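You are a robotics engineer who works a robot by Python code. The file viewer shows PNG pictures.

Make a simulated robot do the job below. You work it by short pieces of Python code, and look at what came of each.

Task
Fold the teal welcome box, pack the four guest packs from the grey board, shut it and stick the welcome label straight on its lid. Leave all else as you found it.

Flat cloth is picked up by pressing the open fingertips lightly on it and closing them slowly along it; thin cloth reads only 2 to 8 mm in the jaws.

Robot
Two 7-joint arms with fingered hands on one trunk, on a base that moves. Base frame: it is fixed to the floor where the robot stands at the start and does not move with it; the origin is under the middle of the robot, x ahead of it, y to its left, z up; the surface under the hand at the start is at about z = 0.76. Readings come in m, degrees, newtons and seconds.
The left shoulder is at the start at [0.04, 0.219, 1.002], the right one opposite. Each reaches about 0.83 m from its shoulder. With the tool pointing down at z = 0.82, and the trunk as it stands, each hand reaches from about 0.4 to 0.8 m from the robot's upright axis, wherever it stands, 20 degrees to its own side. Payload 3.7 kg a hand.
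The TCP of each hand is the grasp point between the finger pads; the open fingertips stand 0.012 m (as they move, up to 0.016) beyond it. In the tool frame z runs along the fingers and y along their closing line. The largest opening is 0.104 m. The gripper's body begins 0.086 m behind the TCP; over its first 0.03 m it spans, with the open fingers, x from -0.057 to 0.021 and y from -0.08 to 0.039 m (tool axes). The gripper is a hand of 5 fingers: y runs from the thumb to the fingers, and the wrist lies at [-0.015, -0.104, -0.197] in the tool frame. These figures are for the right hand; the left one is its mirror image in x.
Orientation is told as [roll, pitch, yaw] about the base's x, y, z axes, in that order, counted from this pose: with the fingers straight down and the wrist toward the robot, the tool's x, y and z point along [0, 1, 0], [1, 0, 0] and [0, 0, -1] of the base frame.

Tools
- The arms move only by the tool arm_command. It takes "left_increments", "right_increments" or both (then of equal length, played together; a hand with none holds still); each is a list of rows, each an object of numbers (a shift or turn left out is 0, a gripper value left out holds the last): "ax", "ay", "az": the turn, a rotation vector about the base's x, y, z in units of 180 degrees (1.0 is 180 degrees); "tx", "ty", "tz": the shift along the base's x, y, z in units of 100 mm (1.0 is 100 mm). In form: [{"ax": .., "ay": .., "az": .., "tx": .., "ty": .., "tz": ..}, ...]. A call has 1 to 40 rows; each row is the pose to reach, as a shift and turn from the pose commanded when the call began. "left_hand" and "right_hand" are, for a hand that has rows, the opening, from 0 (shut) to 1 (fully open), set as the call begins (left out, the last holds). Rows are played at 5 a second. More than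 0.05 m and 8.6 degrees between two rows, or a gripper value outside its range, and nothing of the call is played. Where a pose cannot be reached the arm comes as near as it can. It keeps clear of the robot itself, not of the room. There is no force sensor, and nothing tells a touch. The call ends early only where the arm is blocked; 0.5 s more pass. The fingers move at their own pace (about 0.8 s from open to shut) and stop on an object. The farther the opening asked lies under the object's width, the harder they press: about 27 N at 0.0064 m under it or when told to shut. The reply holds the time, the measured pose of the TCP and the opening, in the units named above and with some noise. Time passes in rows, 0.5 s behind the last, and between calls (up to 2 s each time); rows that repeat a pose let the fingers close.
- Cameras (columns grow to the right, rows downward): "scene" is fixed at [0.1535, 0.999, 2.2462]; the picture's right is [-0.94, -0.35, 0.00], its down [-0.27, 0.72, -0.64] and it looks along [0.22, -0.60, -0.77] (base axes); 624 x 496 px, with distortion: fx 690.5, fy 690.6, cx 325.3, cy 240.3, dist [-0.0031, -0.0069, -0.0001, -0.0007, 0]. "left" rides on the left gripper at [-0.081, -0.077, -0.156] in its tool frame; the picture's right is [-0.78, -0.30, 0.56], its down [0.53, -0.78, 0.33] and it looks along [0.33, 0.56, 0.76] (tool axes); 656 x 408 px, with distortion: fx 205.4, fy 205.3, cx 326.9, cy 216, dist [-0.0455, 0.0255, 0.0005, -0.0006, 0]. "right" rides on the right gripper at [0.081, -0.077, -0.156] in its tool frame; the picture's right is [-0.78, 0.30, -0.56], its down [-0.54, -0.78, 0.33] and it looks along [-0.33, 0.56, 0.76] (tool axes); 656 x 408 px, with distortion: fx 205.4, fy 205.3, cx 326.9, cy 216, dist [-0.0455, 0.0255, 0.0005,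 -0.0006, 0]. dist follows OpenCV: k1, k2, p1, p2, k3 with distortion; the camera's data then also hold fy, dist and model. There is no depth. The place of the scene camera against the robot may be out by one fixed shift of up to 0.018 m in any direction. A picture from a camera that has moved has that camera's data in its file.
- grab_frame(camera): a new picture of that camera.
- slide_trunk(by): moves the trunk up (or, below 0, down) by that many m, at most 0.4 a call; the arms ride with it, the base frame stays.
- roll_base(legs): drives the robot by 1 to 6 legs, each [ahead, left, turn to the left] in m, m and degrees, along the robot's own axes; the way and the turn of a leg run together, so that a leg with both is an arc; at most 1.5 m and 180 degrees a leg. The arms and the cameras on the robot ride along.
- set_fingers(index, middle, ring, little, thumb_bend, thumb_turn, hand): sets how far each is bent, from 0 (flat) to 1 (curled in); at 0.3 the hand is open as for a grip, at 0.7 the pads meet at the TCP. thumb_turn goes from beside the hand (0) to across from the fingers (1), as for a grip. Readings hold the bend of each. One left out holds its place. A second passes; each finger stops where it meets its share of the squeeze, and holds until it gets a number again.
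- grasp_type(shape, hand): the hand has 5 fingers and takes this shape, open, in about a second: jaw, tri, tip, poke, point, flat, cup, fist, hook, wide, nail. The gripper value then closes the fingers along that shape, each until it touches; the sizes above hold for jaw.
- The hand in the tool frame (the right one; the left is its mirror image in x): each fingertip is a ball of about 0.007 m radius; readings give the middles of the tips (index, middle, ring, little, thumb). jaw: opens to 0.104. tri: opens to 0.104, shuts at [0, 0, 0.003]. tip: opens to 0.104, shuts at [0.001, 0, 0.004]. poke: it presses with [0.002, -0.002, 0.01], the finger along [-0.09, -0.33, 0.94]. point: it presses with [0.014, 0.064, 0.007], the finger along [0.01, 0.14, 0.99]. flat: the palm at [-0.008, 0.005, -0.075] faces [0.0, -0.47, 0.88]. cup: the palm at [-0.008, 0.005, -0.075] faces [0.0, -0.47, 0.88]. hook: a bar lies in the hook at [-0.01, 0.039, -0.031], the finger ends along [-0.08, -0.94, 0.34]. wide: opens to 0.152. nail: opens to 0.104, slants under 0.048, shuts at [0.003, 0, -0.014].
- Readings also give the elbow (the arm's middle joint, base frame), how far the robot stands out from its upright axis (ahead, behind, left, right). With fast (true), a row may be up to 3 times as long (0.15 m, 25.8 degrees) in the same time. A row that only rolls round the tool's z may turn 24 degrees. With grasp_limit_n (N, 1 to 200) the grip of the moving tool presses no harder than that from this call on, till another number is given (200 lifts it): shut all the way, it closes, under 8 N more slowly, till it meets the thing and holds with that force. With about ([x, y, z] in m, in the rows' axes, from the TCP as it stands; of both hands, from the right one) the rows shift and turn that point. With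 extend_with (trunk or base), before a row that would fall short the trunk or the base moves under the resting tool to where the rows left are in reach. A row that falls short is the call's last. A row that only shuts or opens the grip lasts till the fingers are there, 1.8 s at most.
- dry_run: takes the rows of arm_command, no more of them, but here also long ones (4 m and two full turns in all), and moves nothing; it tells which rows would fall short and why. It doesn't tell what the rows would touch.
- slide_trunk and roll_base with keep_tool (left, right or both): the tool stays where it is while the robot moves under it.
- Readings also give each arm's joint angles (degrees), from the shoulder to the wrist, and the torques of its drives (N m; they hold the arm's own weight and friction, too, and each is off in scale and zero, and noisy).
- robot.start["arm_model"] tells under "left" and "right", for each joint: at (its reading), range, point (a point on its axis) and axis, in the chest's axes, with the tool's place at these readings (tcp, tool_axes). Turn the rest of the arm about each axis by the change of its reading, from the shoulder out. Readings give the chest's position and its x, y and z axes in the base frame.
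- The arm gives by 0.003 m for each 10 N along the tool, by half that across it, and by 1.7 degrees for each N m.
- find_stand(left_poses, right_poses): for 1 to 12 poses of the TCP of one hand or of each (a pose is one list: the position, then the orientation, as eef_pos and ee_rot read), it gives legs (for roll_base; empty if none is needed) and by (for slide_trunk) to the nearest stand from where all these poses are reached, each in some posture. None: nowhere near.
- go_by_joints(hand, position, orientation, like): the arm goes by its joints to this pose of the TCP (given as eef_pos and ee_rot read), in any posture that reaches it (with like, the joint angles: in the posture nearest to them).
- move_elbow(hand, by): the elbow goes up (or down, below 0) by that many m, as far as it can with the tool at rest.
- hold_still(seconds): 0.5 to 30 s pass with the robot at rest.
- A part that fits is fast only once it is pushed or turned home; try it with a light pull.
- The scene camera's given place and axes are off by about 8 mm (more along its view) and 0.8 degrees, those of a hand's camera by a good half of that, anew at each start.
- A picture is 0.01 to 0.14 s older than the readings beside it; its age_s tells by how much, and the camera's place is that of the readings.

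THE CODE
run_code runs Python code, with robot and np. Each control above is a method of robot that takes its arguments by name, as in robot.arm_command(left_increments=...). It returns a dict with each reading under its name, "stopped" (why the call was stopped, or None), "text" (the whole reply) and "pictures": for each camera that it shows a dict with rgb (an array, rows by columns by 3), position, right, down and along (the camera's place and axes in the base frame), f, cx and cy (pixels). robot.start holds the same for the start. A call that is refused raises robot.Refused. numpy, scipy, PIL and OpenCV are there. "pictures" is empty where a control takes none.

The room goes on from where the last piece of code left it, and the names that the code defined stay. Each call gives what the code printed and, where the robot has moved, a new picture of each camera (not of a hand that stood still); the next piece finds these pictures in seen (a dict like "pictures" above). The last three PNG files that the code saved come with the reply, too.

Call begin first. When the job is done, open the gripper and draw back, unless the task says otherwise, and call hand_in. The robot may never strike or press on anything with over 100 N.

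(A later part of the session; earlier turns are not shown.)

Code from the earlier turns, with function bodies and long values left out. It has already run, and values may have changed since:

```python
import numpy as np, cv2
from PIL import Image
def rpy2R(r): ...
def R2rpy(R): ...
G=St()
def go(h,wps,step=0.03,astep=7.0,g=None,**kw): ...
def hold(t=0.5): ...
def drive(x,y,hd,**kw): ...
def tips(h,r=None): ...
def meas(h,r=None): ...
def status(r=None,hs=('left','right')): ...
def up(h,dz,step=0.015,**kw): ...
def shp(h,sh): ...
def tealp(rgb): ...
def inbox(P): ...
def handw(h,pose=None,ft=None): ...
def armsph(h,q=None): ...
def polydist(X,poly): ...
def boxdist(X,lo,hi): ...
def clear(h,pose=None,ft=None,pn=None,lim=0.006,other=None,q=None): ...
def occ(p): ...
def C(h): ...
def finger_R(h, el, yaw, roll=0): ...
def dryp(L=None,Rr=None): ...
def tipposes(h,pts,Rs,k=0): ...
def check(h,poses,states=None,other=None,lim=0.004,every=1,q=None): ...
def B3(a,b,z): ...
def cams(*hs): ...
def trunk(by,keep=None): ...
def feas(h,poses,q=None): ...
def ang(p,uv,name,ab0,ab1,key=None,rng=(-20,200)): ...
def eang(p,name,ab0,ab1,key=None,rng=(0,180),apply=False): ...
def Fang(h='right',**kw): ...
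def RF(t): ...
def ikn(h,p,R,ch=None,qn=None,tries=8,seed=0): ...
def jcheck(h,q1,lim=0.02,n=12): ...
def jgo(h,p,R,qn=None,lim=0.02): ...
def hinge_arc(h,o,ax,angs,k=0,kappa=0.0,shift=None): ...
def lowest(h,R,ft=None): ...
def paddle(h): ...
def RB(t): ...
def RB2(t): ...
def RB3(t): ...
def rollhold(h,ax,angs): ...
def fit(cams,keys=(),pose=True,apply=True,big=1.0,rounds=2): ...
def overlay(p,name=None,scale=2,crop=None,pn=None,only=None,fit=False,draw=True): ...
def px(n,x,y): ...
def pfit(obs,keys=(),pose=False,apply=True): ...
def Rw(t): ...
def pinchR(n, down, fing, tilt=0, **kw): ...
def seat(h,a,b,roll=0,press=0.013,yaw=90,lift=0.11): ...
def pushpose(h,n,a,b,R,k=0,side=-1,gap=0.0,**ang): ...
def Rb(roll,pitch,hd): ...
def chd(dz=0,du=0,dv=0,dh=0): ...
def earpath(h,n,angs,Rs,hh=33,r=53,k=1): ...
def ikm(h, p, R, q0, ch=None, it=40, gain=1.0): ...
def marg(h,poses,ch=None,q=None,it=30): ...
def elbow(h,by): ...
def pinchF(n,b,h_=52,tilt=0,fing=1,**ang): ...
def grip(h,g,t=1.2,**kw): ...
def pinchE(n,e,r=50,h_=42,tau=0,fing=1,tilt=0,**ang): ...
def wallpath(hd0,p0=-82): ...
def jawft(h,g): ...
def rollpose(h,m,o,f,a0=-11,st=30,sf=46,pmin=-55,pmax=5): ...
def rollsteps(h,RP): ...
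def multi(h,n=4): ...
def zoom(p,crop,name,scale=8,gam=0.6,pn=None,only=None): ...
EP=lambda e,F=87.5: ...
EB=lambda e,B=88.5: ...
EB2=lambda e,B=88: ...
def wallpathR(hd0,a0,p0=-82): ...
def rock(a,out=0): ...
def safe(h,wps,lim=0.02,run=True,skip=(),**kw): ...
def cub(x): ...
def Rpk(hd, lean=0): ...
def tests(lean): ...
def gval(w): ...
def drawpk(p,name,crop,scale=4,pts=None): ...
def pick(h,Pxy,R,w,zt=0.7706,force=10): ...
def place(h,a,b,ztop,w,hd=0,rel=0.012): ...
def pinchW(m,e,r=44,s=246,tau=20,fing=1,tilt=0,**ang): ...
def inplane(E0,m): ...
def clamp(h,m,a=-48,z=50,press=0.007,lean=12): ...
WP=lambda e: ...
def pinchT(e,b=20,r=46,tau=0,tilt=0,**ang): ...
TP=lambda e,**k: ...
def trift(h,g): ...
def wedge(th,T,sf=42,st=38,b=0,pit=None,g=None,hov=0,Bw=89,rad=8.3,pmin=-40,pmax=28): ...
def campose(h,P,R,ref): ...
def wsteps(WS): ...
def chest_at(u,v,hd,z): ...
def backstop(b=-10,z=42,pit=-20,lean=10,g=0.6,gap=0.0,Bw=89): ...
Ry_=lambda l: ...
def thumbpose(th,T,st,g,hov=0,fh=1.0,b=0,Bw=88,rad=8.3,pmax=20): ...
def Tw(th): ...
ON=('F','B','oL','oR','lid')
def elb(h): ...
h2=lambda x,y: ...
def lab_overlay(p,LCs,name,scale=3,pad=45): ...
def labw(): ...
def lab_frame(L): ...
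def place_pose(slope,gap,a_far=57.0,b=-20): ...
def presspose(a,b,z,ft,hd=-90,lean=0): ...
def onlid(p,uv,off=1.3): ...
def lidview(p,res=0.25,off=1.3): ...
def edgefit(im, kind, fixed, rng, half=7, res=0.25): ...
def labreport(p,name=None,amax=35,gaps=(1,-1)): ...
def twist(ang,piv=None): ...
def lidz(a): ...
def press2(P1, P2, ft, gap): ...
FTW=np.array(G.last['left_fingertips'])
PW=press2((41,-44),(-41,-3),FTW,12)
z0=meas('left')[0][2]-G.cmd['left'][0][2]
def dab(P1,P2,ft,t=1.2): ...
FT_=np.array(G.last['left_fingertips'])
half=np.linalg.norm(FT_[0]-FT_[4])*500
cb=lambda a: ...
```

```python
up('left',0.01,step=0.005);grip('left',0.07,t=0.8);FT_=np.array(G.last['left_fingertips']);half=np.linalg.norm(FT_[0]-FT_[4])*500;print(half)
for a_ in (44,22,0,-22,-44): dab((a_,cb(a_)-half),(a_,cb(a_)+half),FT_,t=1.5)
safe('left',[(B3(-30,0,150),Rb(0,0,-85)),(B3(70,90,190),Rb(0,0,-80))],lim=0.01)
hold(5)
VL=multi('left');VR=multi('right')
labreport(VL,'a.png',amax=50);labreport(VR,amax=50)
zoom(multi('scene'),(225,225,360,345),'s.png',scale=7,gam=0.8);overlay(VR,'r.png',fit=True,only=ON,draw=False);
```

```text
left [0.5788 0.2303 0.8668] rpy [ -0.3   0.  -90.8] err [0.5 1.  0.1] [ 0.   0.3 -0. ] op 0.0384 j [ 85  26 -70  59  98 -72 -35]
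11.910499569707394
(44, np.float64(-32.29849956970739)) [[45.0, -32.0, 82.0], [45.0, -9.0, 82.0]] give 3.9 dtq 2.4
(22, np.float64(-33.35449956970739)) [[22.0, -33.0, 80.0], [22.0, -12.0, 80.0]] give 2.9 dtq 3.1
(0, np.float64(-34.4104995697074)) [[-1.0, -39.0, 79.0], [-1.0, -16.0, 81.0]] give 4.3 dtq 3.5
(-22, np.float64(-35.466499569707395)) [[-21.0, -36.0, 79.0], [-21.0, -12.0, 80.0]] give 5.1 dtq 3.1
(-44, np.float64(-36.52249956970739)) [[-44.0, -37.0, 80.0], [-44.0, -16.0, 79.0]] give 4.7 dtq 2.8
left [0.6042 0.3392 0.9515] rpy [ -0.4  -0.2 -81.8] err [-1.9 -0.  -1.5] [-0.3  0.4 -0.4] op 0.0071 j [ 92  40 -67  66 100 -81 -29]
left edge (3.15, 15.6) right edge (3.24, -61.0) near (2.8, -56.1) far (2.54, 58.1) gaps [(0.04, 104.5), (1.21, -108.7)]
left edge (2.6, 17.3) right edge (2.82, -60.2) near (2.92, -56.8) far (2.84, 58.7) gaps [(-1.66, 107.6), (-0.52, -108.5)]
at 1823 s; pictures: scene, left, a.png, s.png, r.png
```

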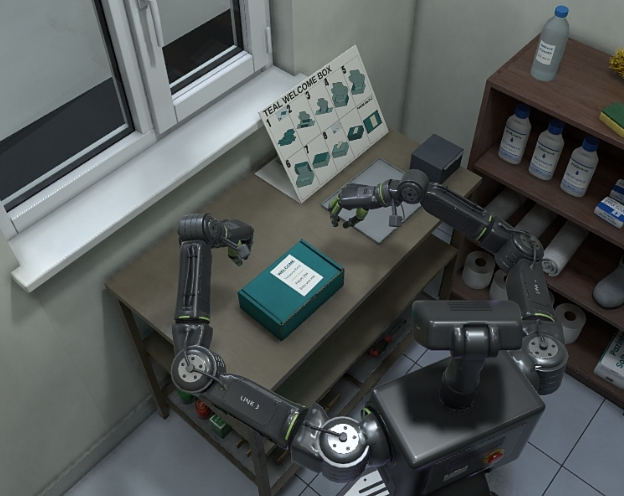

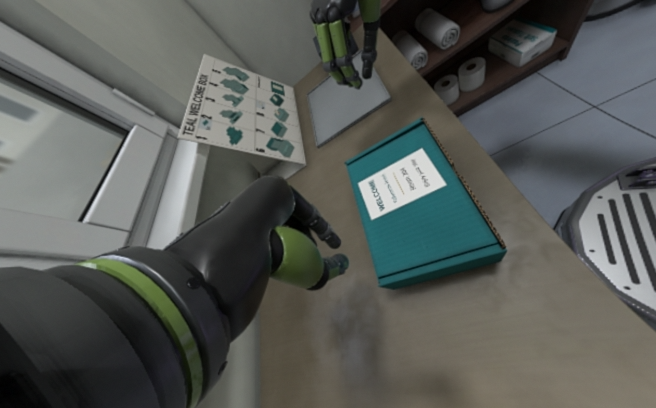

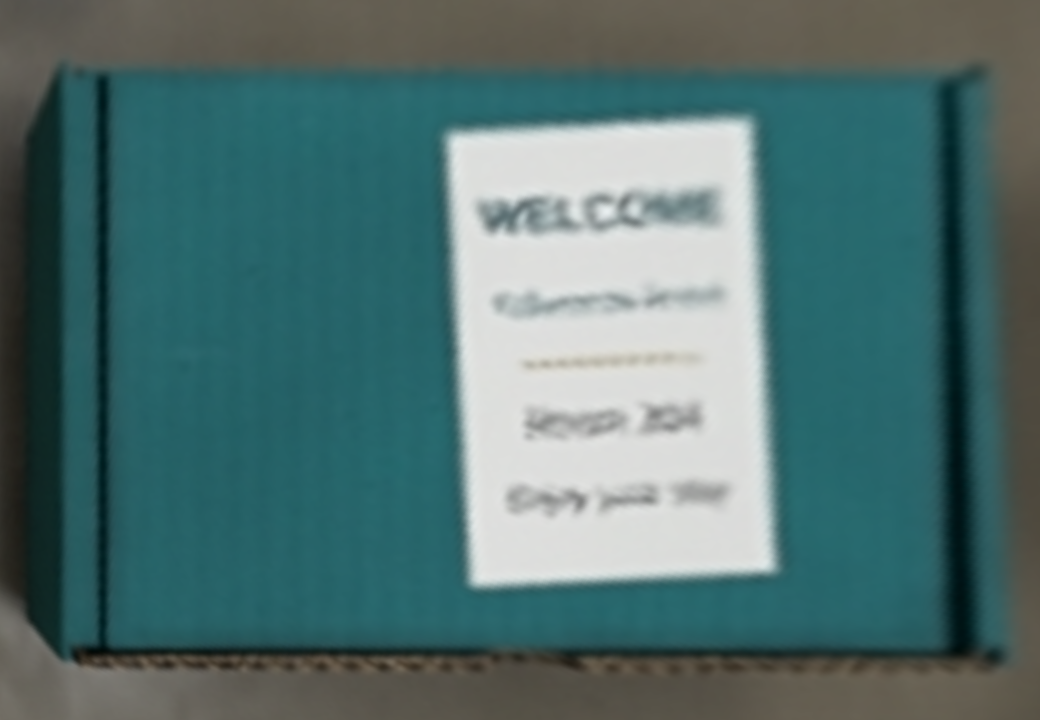

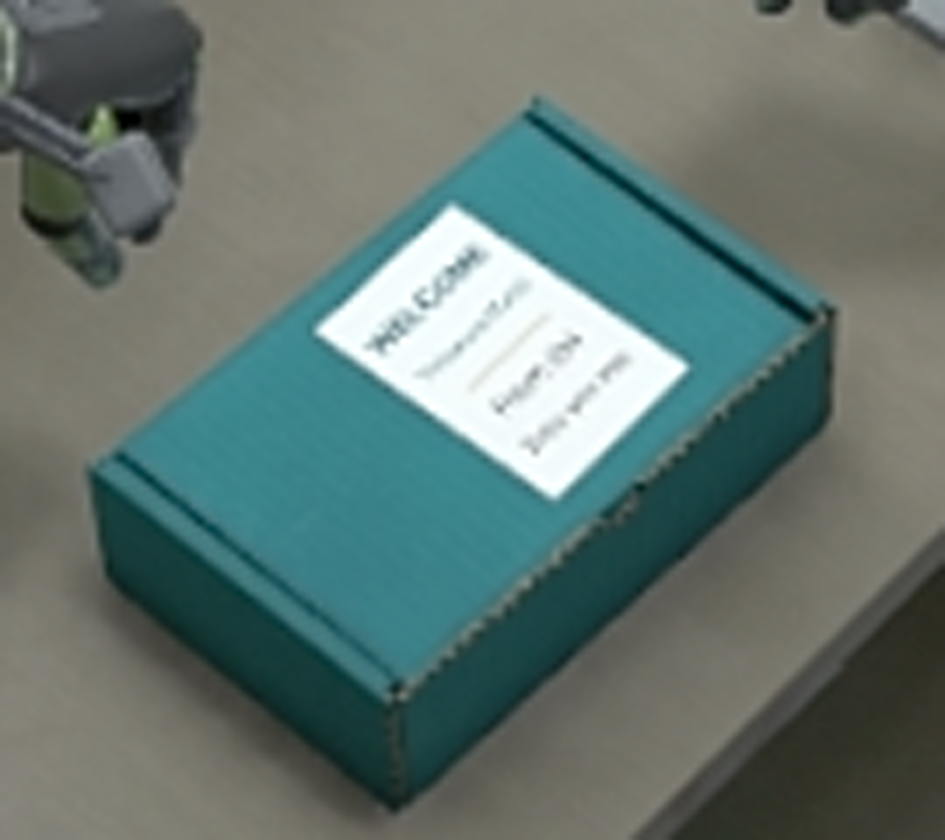

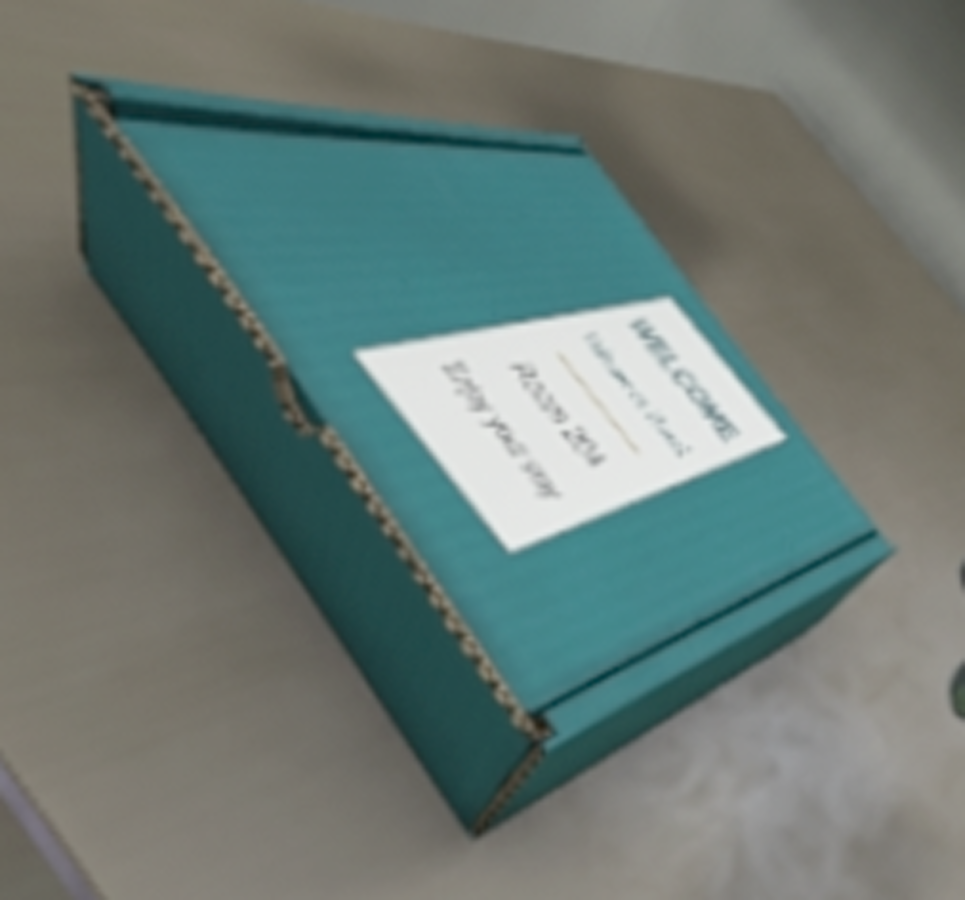

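```python
up('left',0.04);up('right',0.05)
for h in('left','right'):
    shp(h,'jaw');grip(h,1.0,t=0.5,grasp_limit_n=200)
safe('left',[(np.array([0.50,0.46,1.02]),rpy2R([0,-10,-55]))],lim=0.03)
drive(-0.20,0.42,-25.7);hold(10);status()
S1=multi('scene')['rgb'];S0=robot.start['pictures']['scene']['rgb']
Image.fromarray(cv2.resize(np.hstack([S0,S1]),None,fx=1.5,fy=1.5,interpolation=cv2.INTER_CUBIC)).save('a.png')
g0=cv2.GaussianBlur(S0.astype(np.float32),(0,0),1);g1=cv2.GaussianBlur(S1.astype(np.float32),(0,0),1);g1*=np.median(g0)/np.median(g1)
Image.fromarray(cv2.resize(np.clip(np.abs(g0-g1).max(2)*4,0,255).astype(np.uint8),None,fx=2,fy=2)).save('b.png')
```

```text
left [0.6043 0.3376 0.9923] rpy [ -0.3  -0.1 -81.7] err [-1.8 -1.7 -0.7] [-0.1  0.3 -0.3] op 0.0071 j [ 96  37 -66  61 100 -85 -30]
right [0.5092 0.0827 0.9788] rpy [ -0.3 -19.8  28.8] err [-0.5  1.2  0.8] [-0.3  0.   0.1] op 0.0097 j [ 85  30 -61  76  90 -59 -12]
left [0.5006 0.4585 1.0204] rpy [  0.1 -10.3 -54.9] err [ 0.6 -1.5  0.4] [-0.2 -0.3  0.1] op 0.0988 j [ 92  74 -58 113  95 -75  12]
None [] [-0.0476, 0.4643, -45.6]
left [0.3299 0.4829 1.0201] rpy [  0.  -10.1 -55.2] err [-0.2 -0.1  0. ] [0. 0. 0.] op 0.0988 j [ 92  74 -58 113  95 -75  12]
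right [0.3357 0.1067 0.9783] rpy [  0.1 -19.9  28.4] err [-0.2  0.2  0. ] [0. 0. 0.] op 0.0955 j [ 85  30 -61  76  90 -58 -13]
at 1849 s; pictures: scene, right, left, a.png, b.png
```

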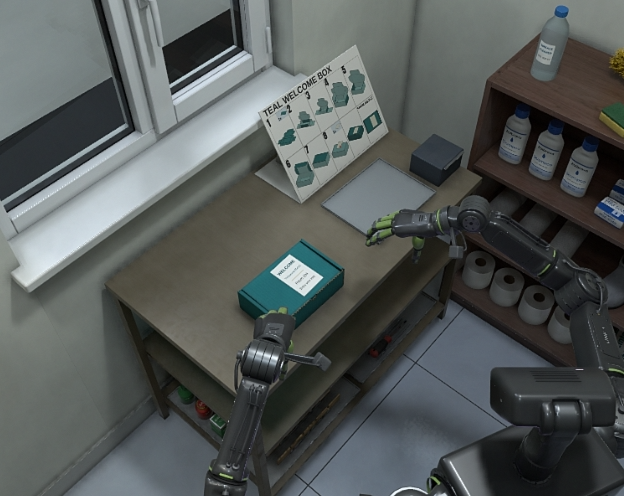

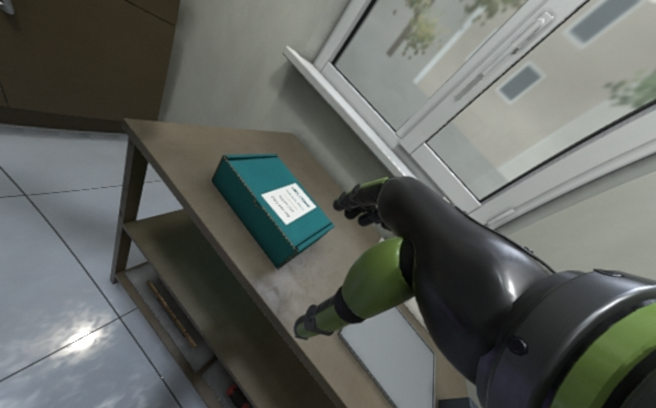

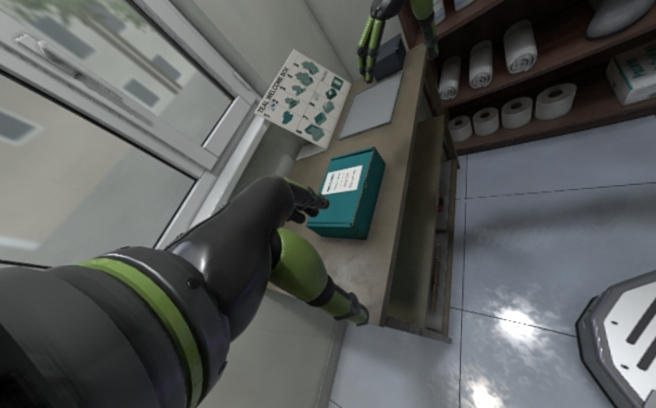

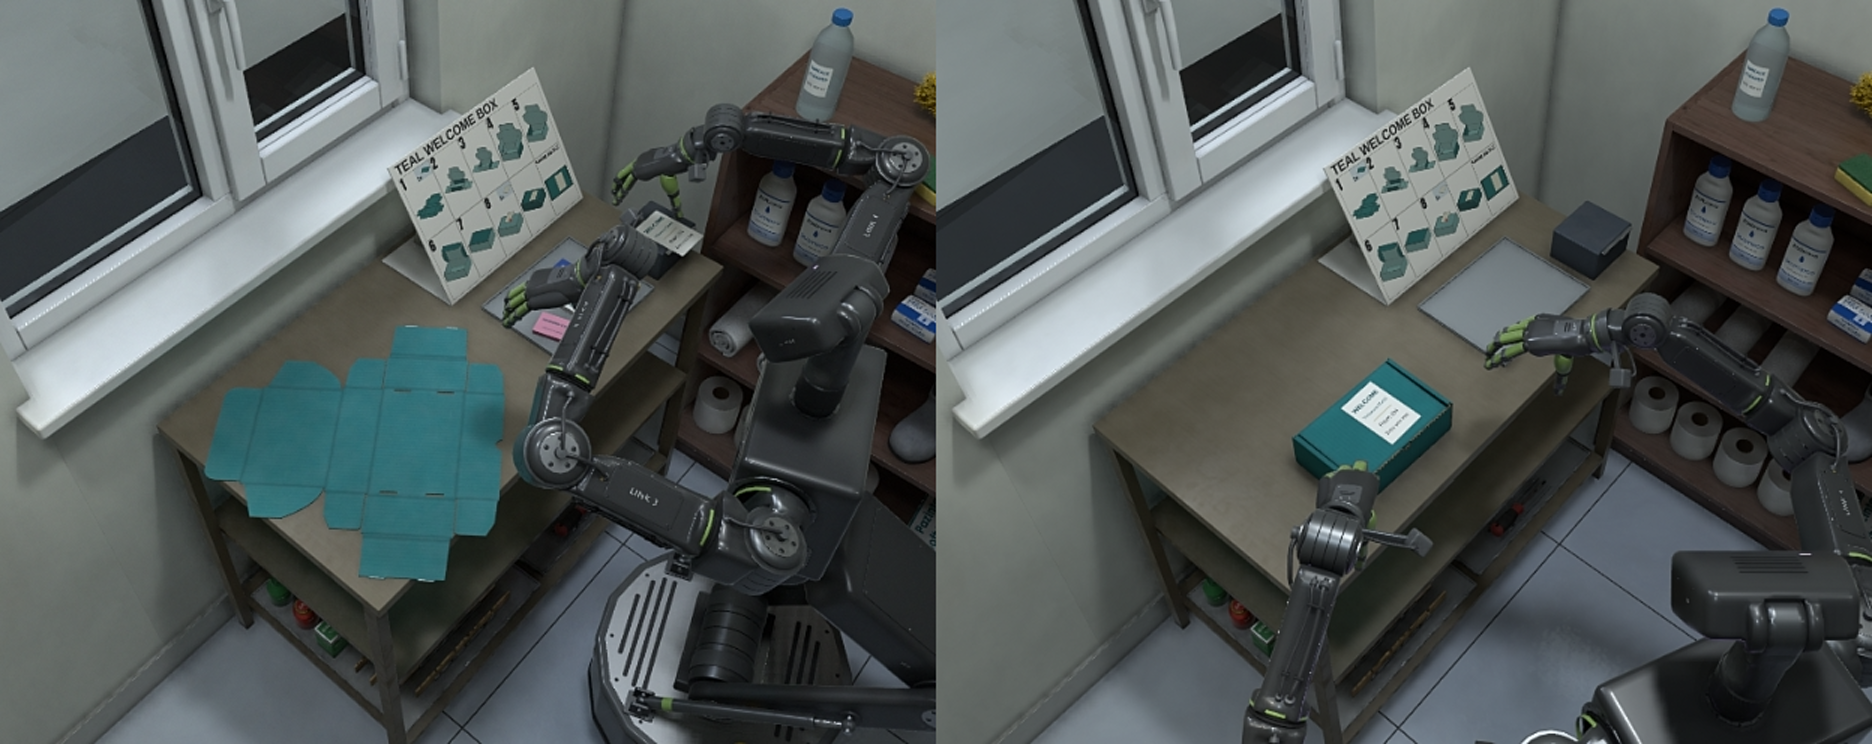

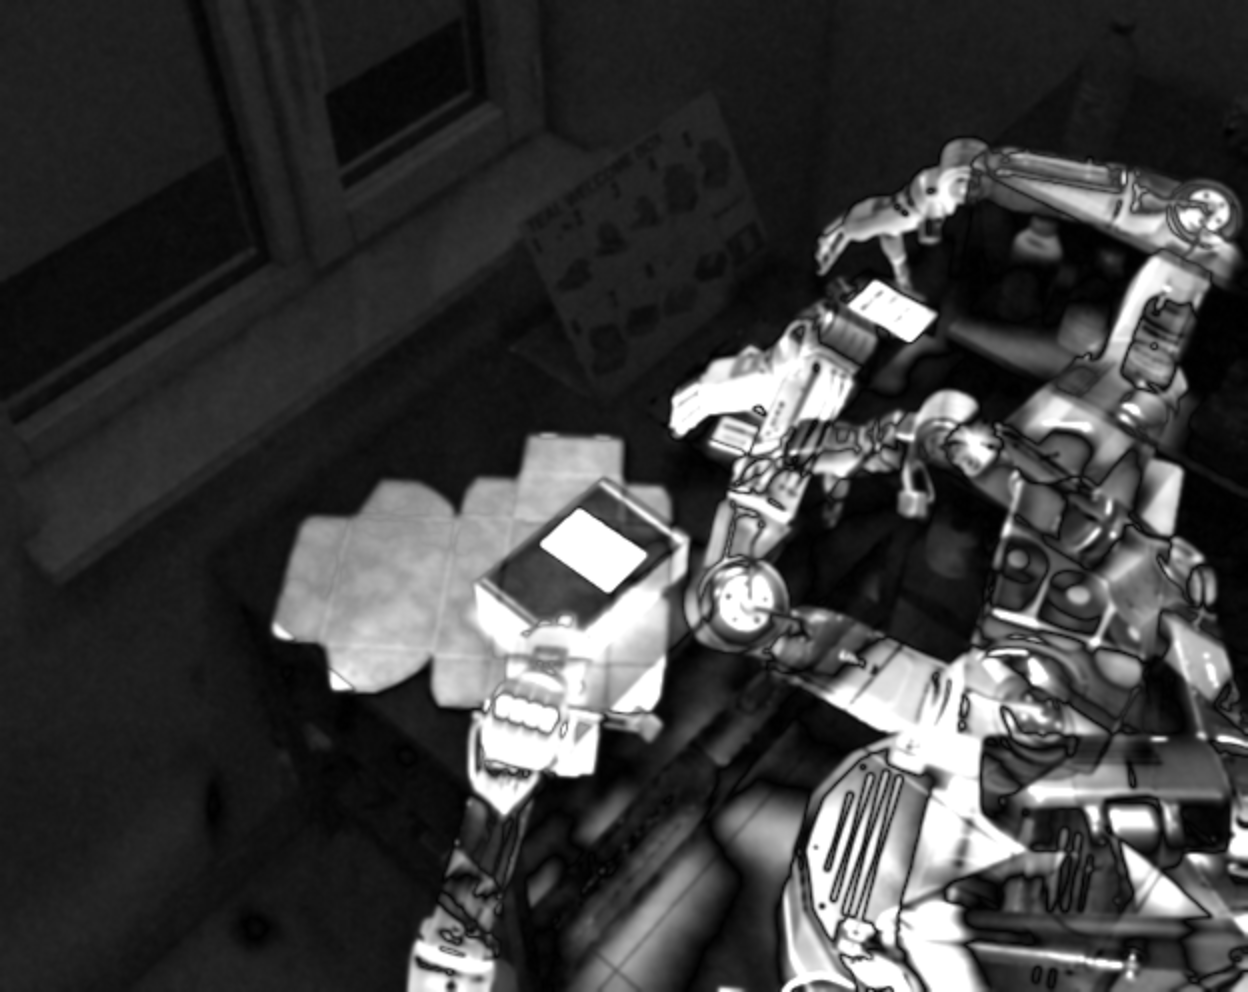

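Request:
hand_in()

```text
Handed in.
```

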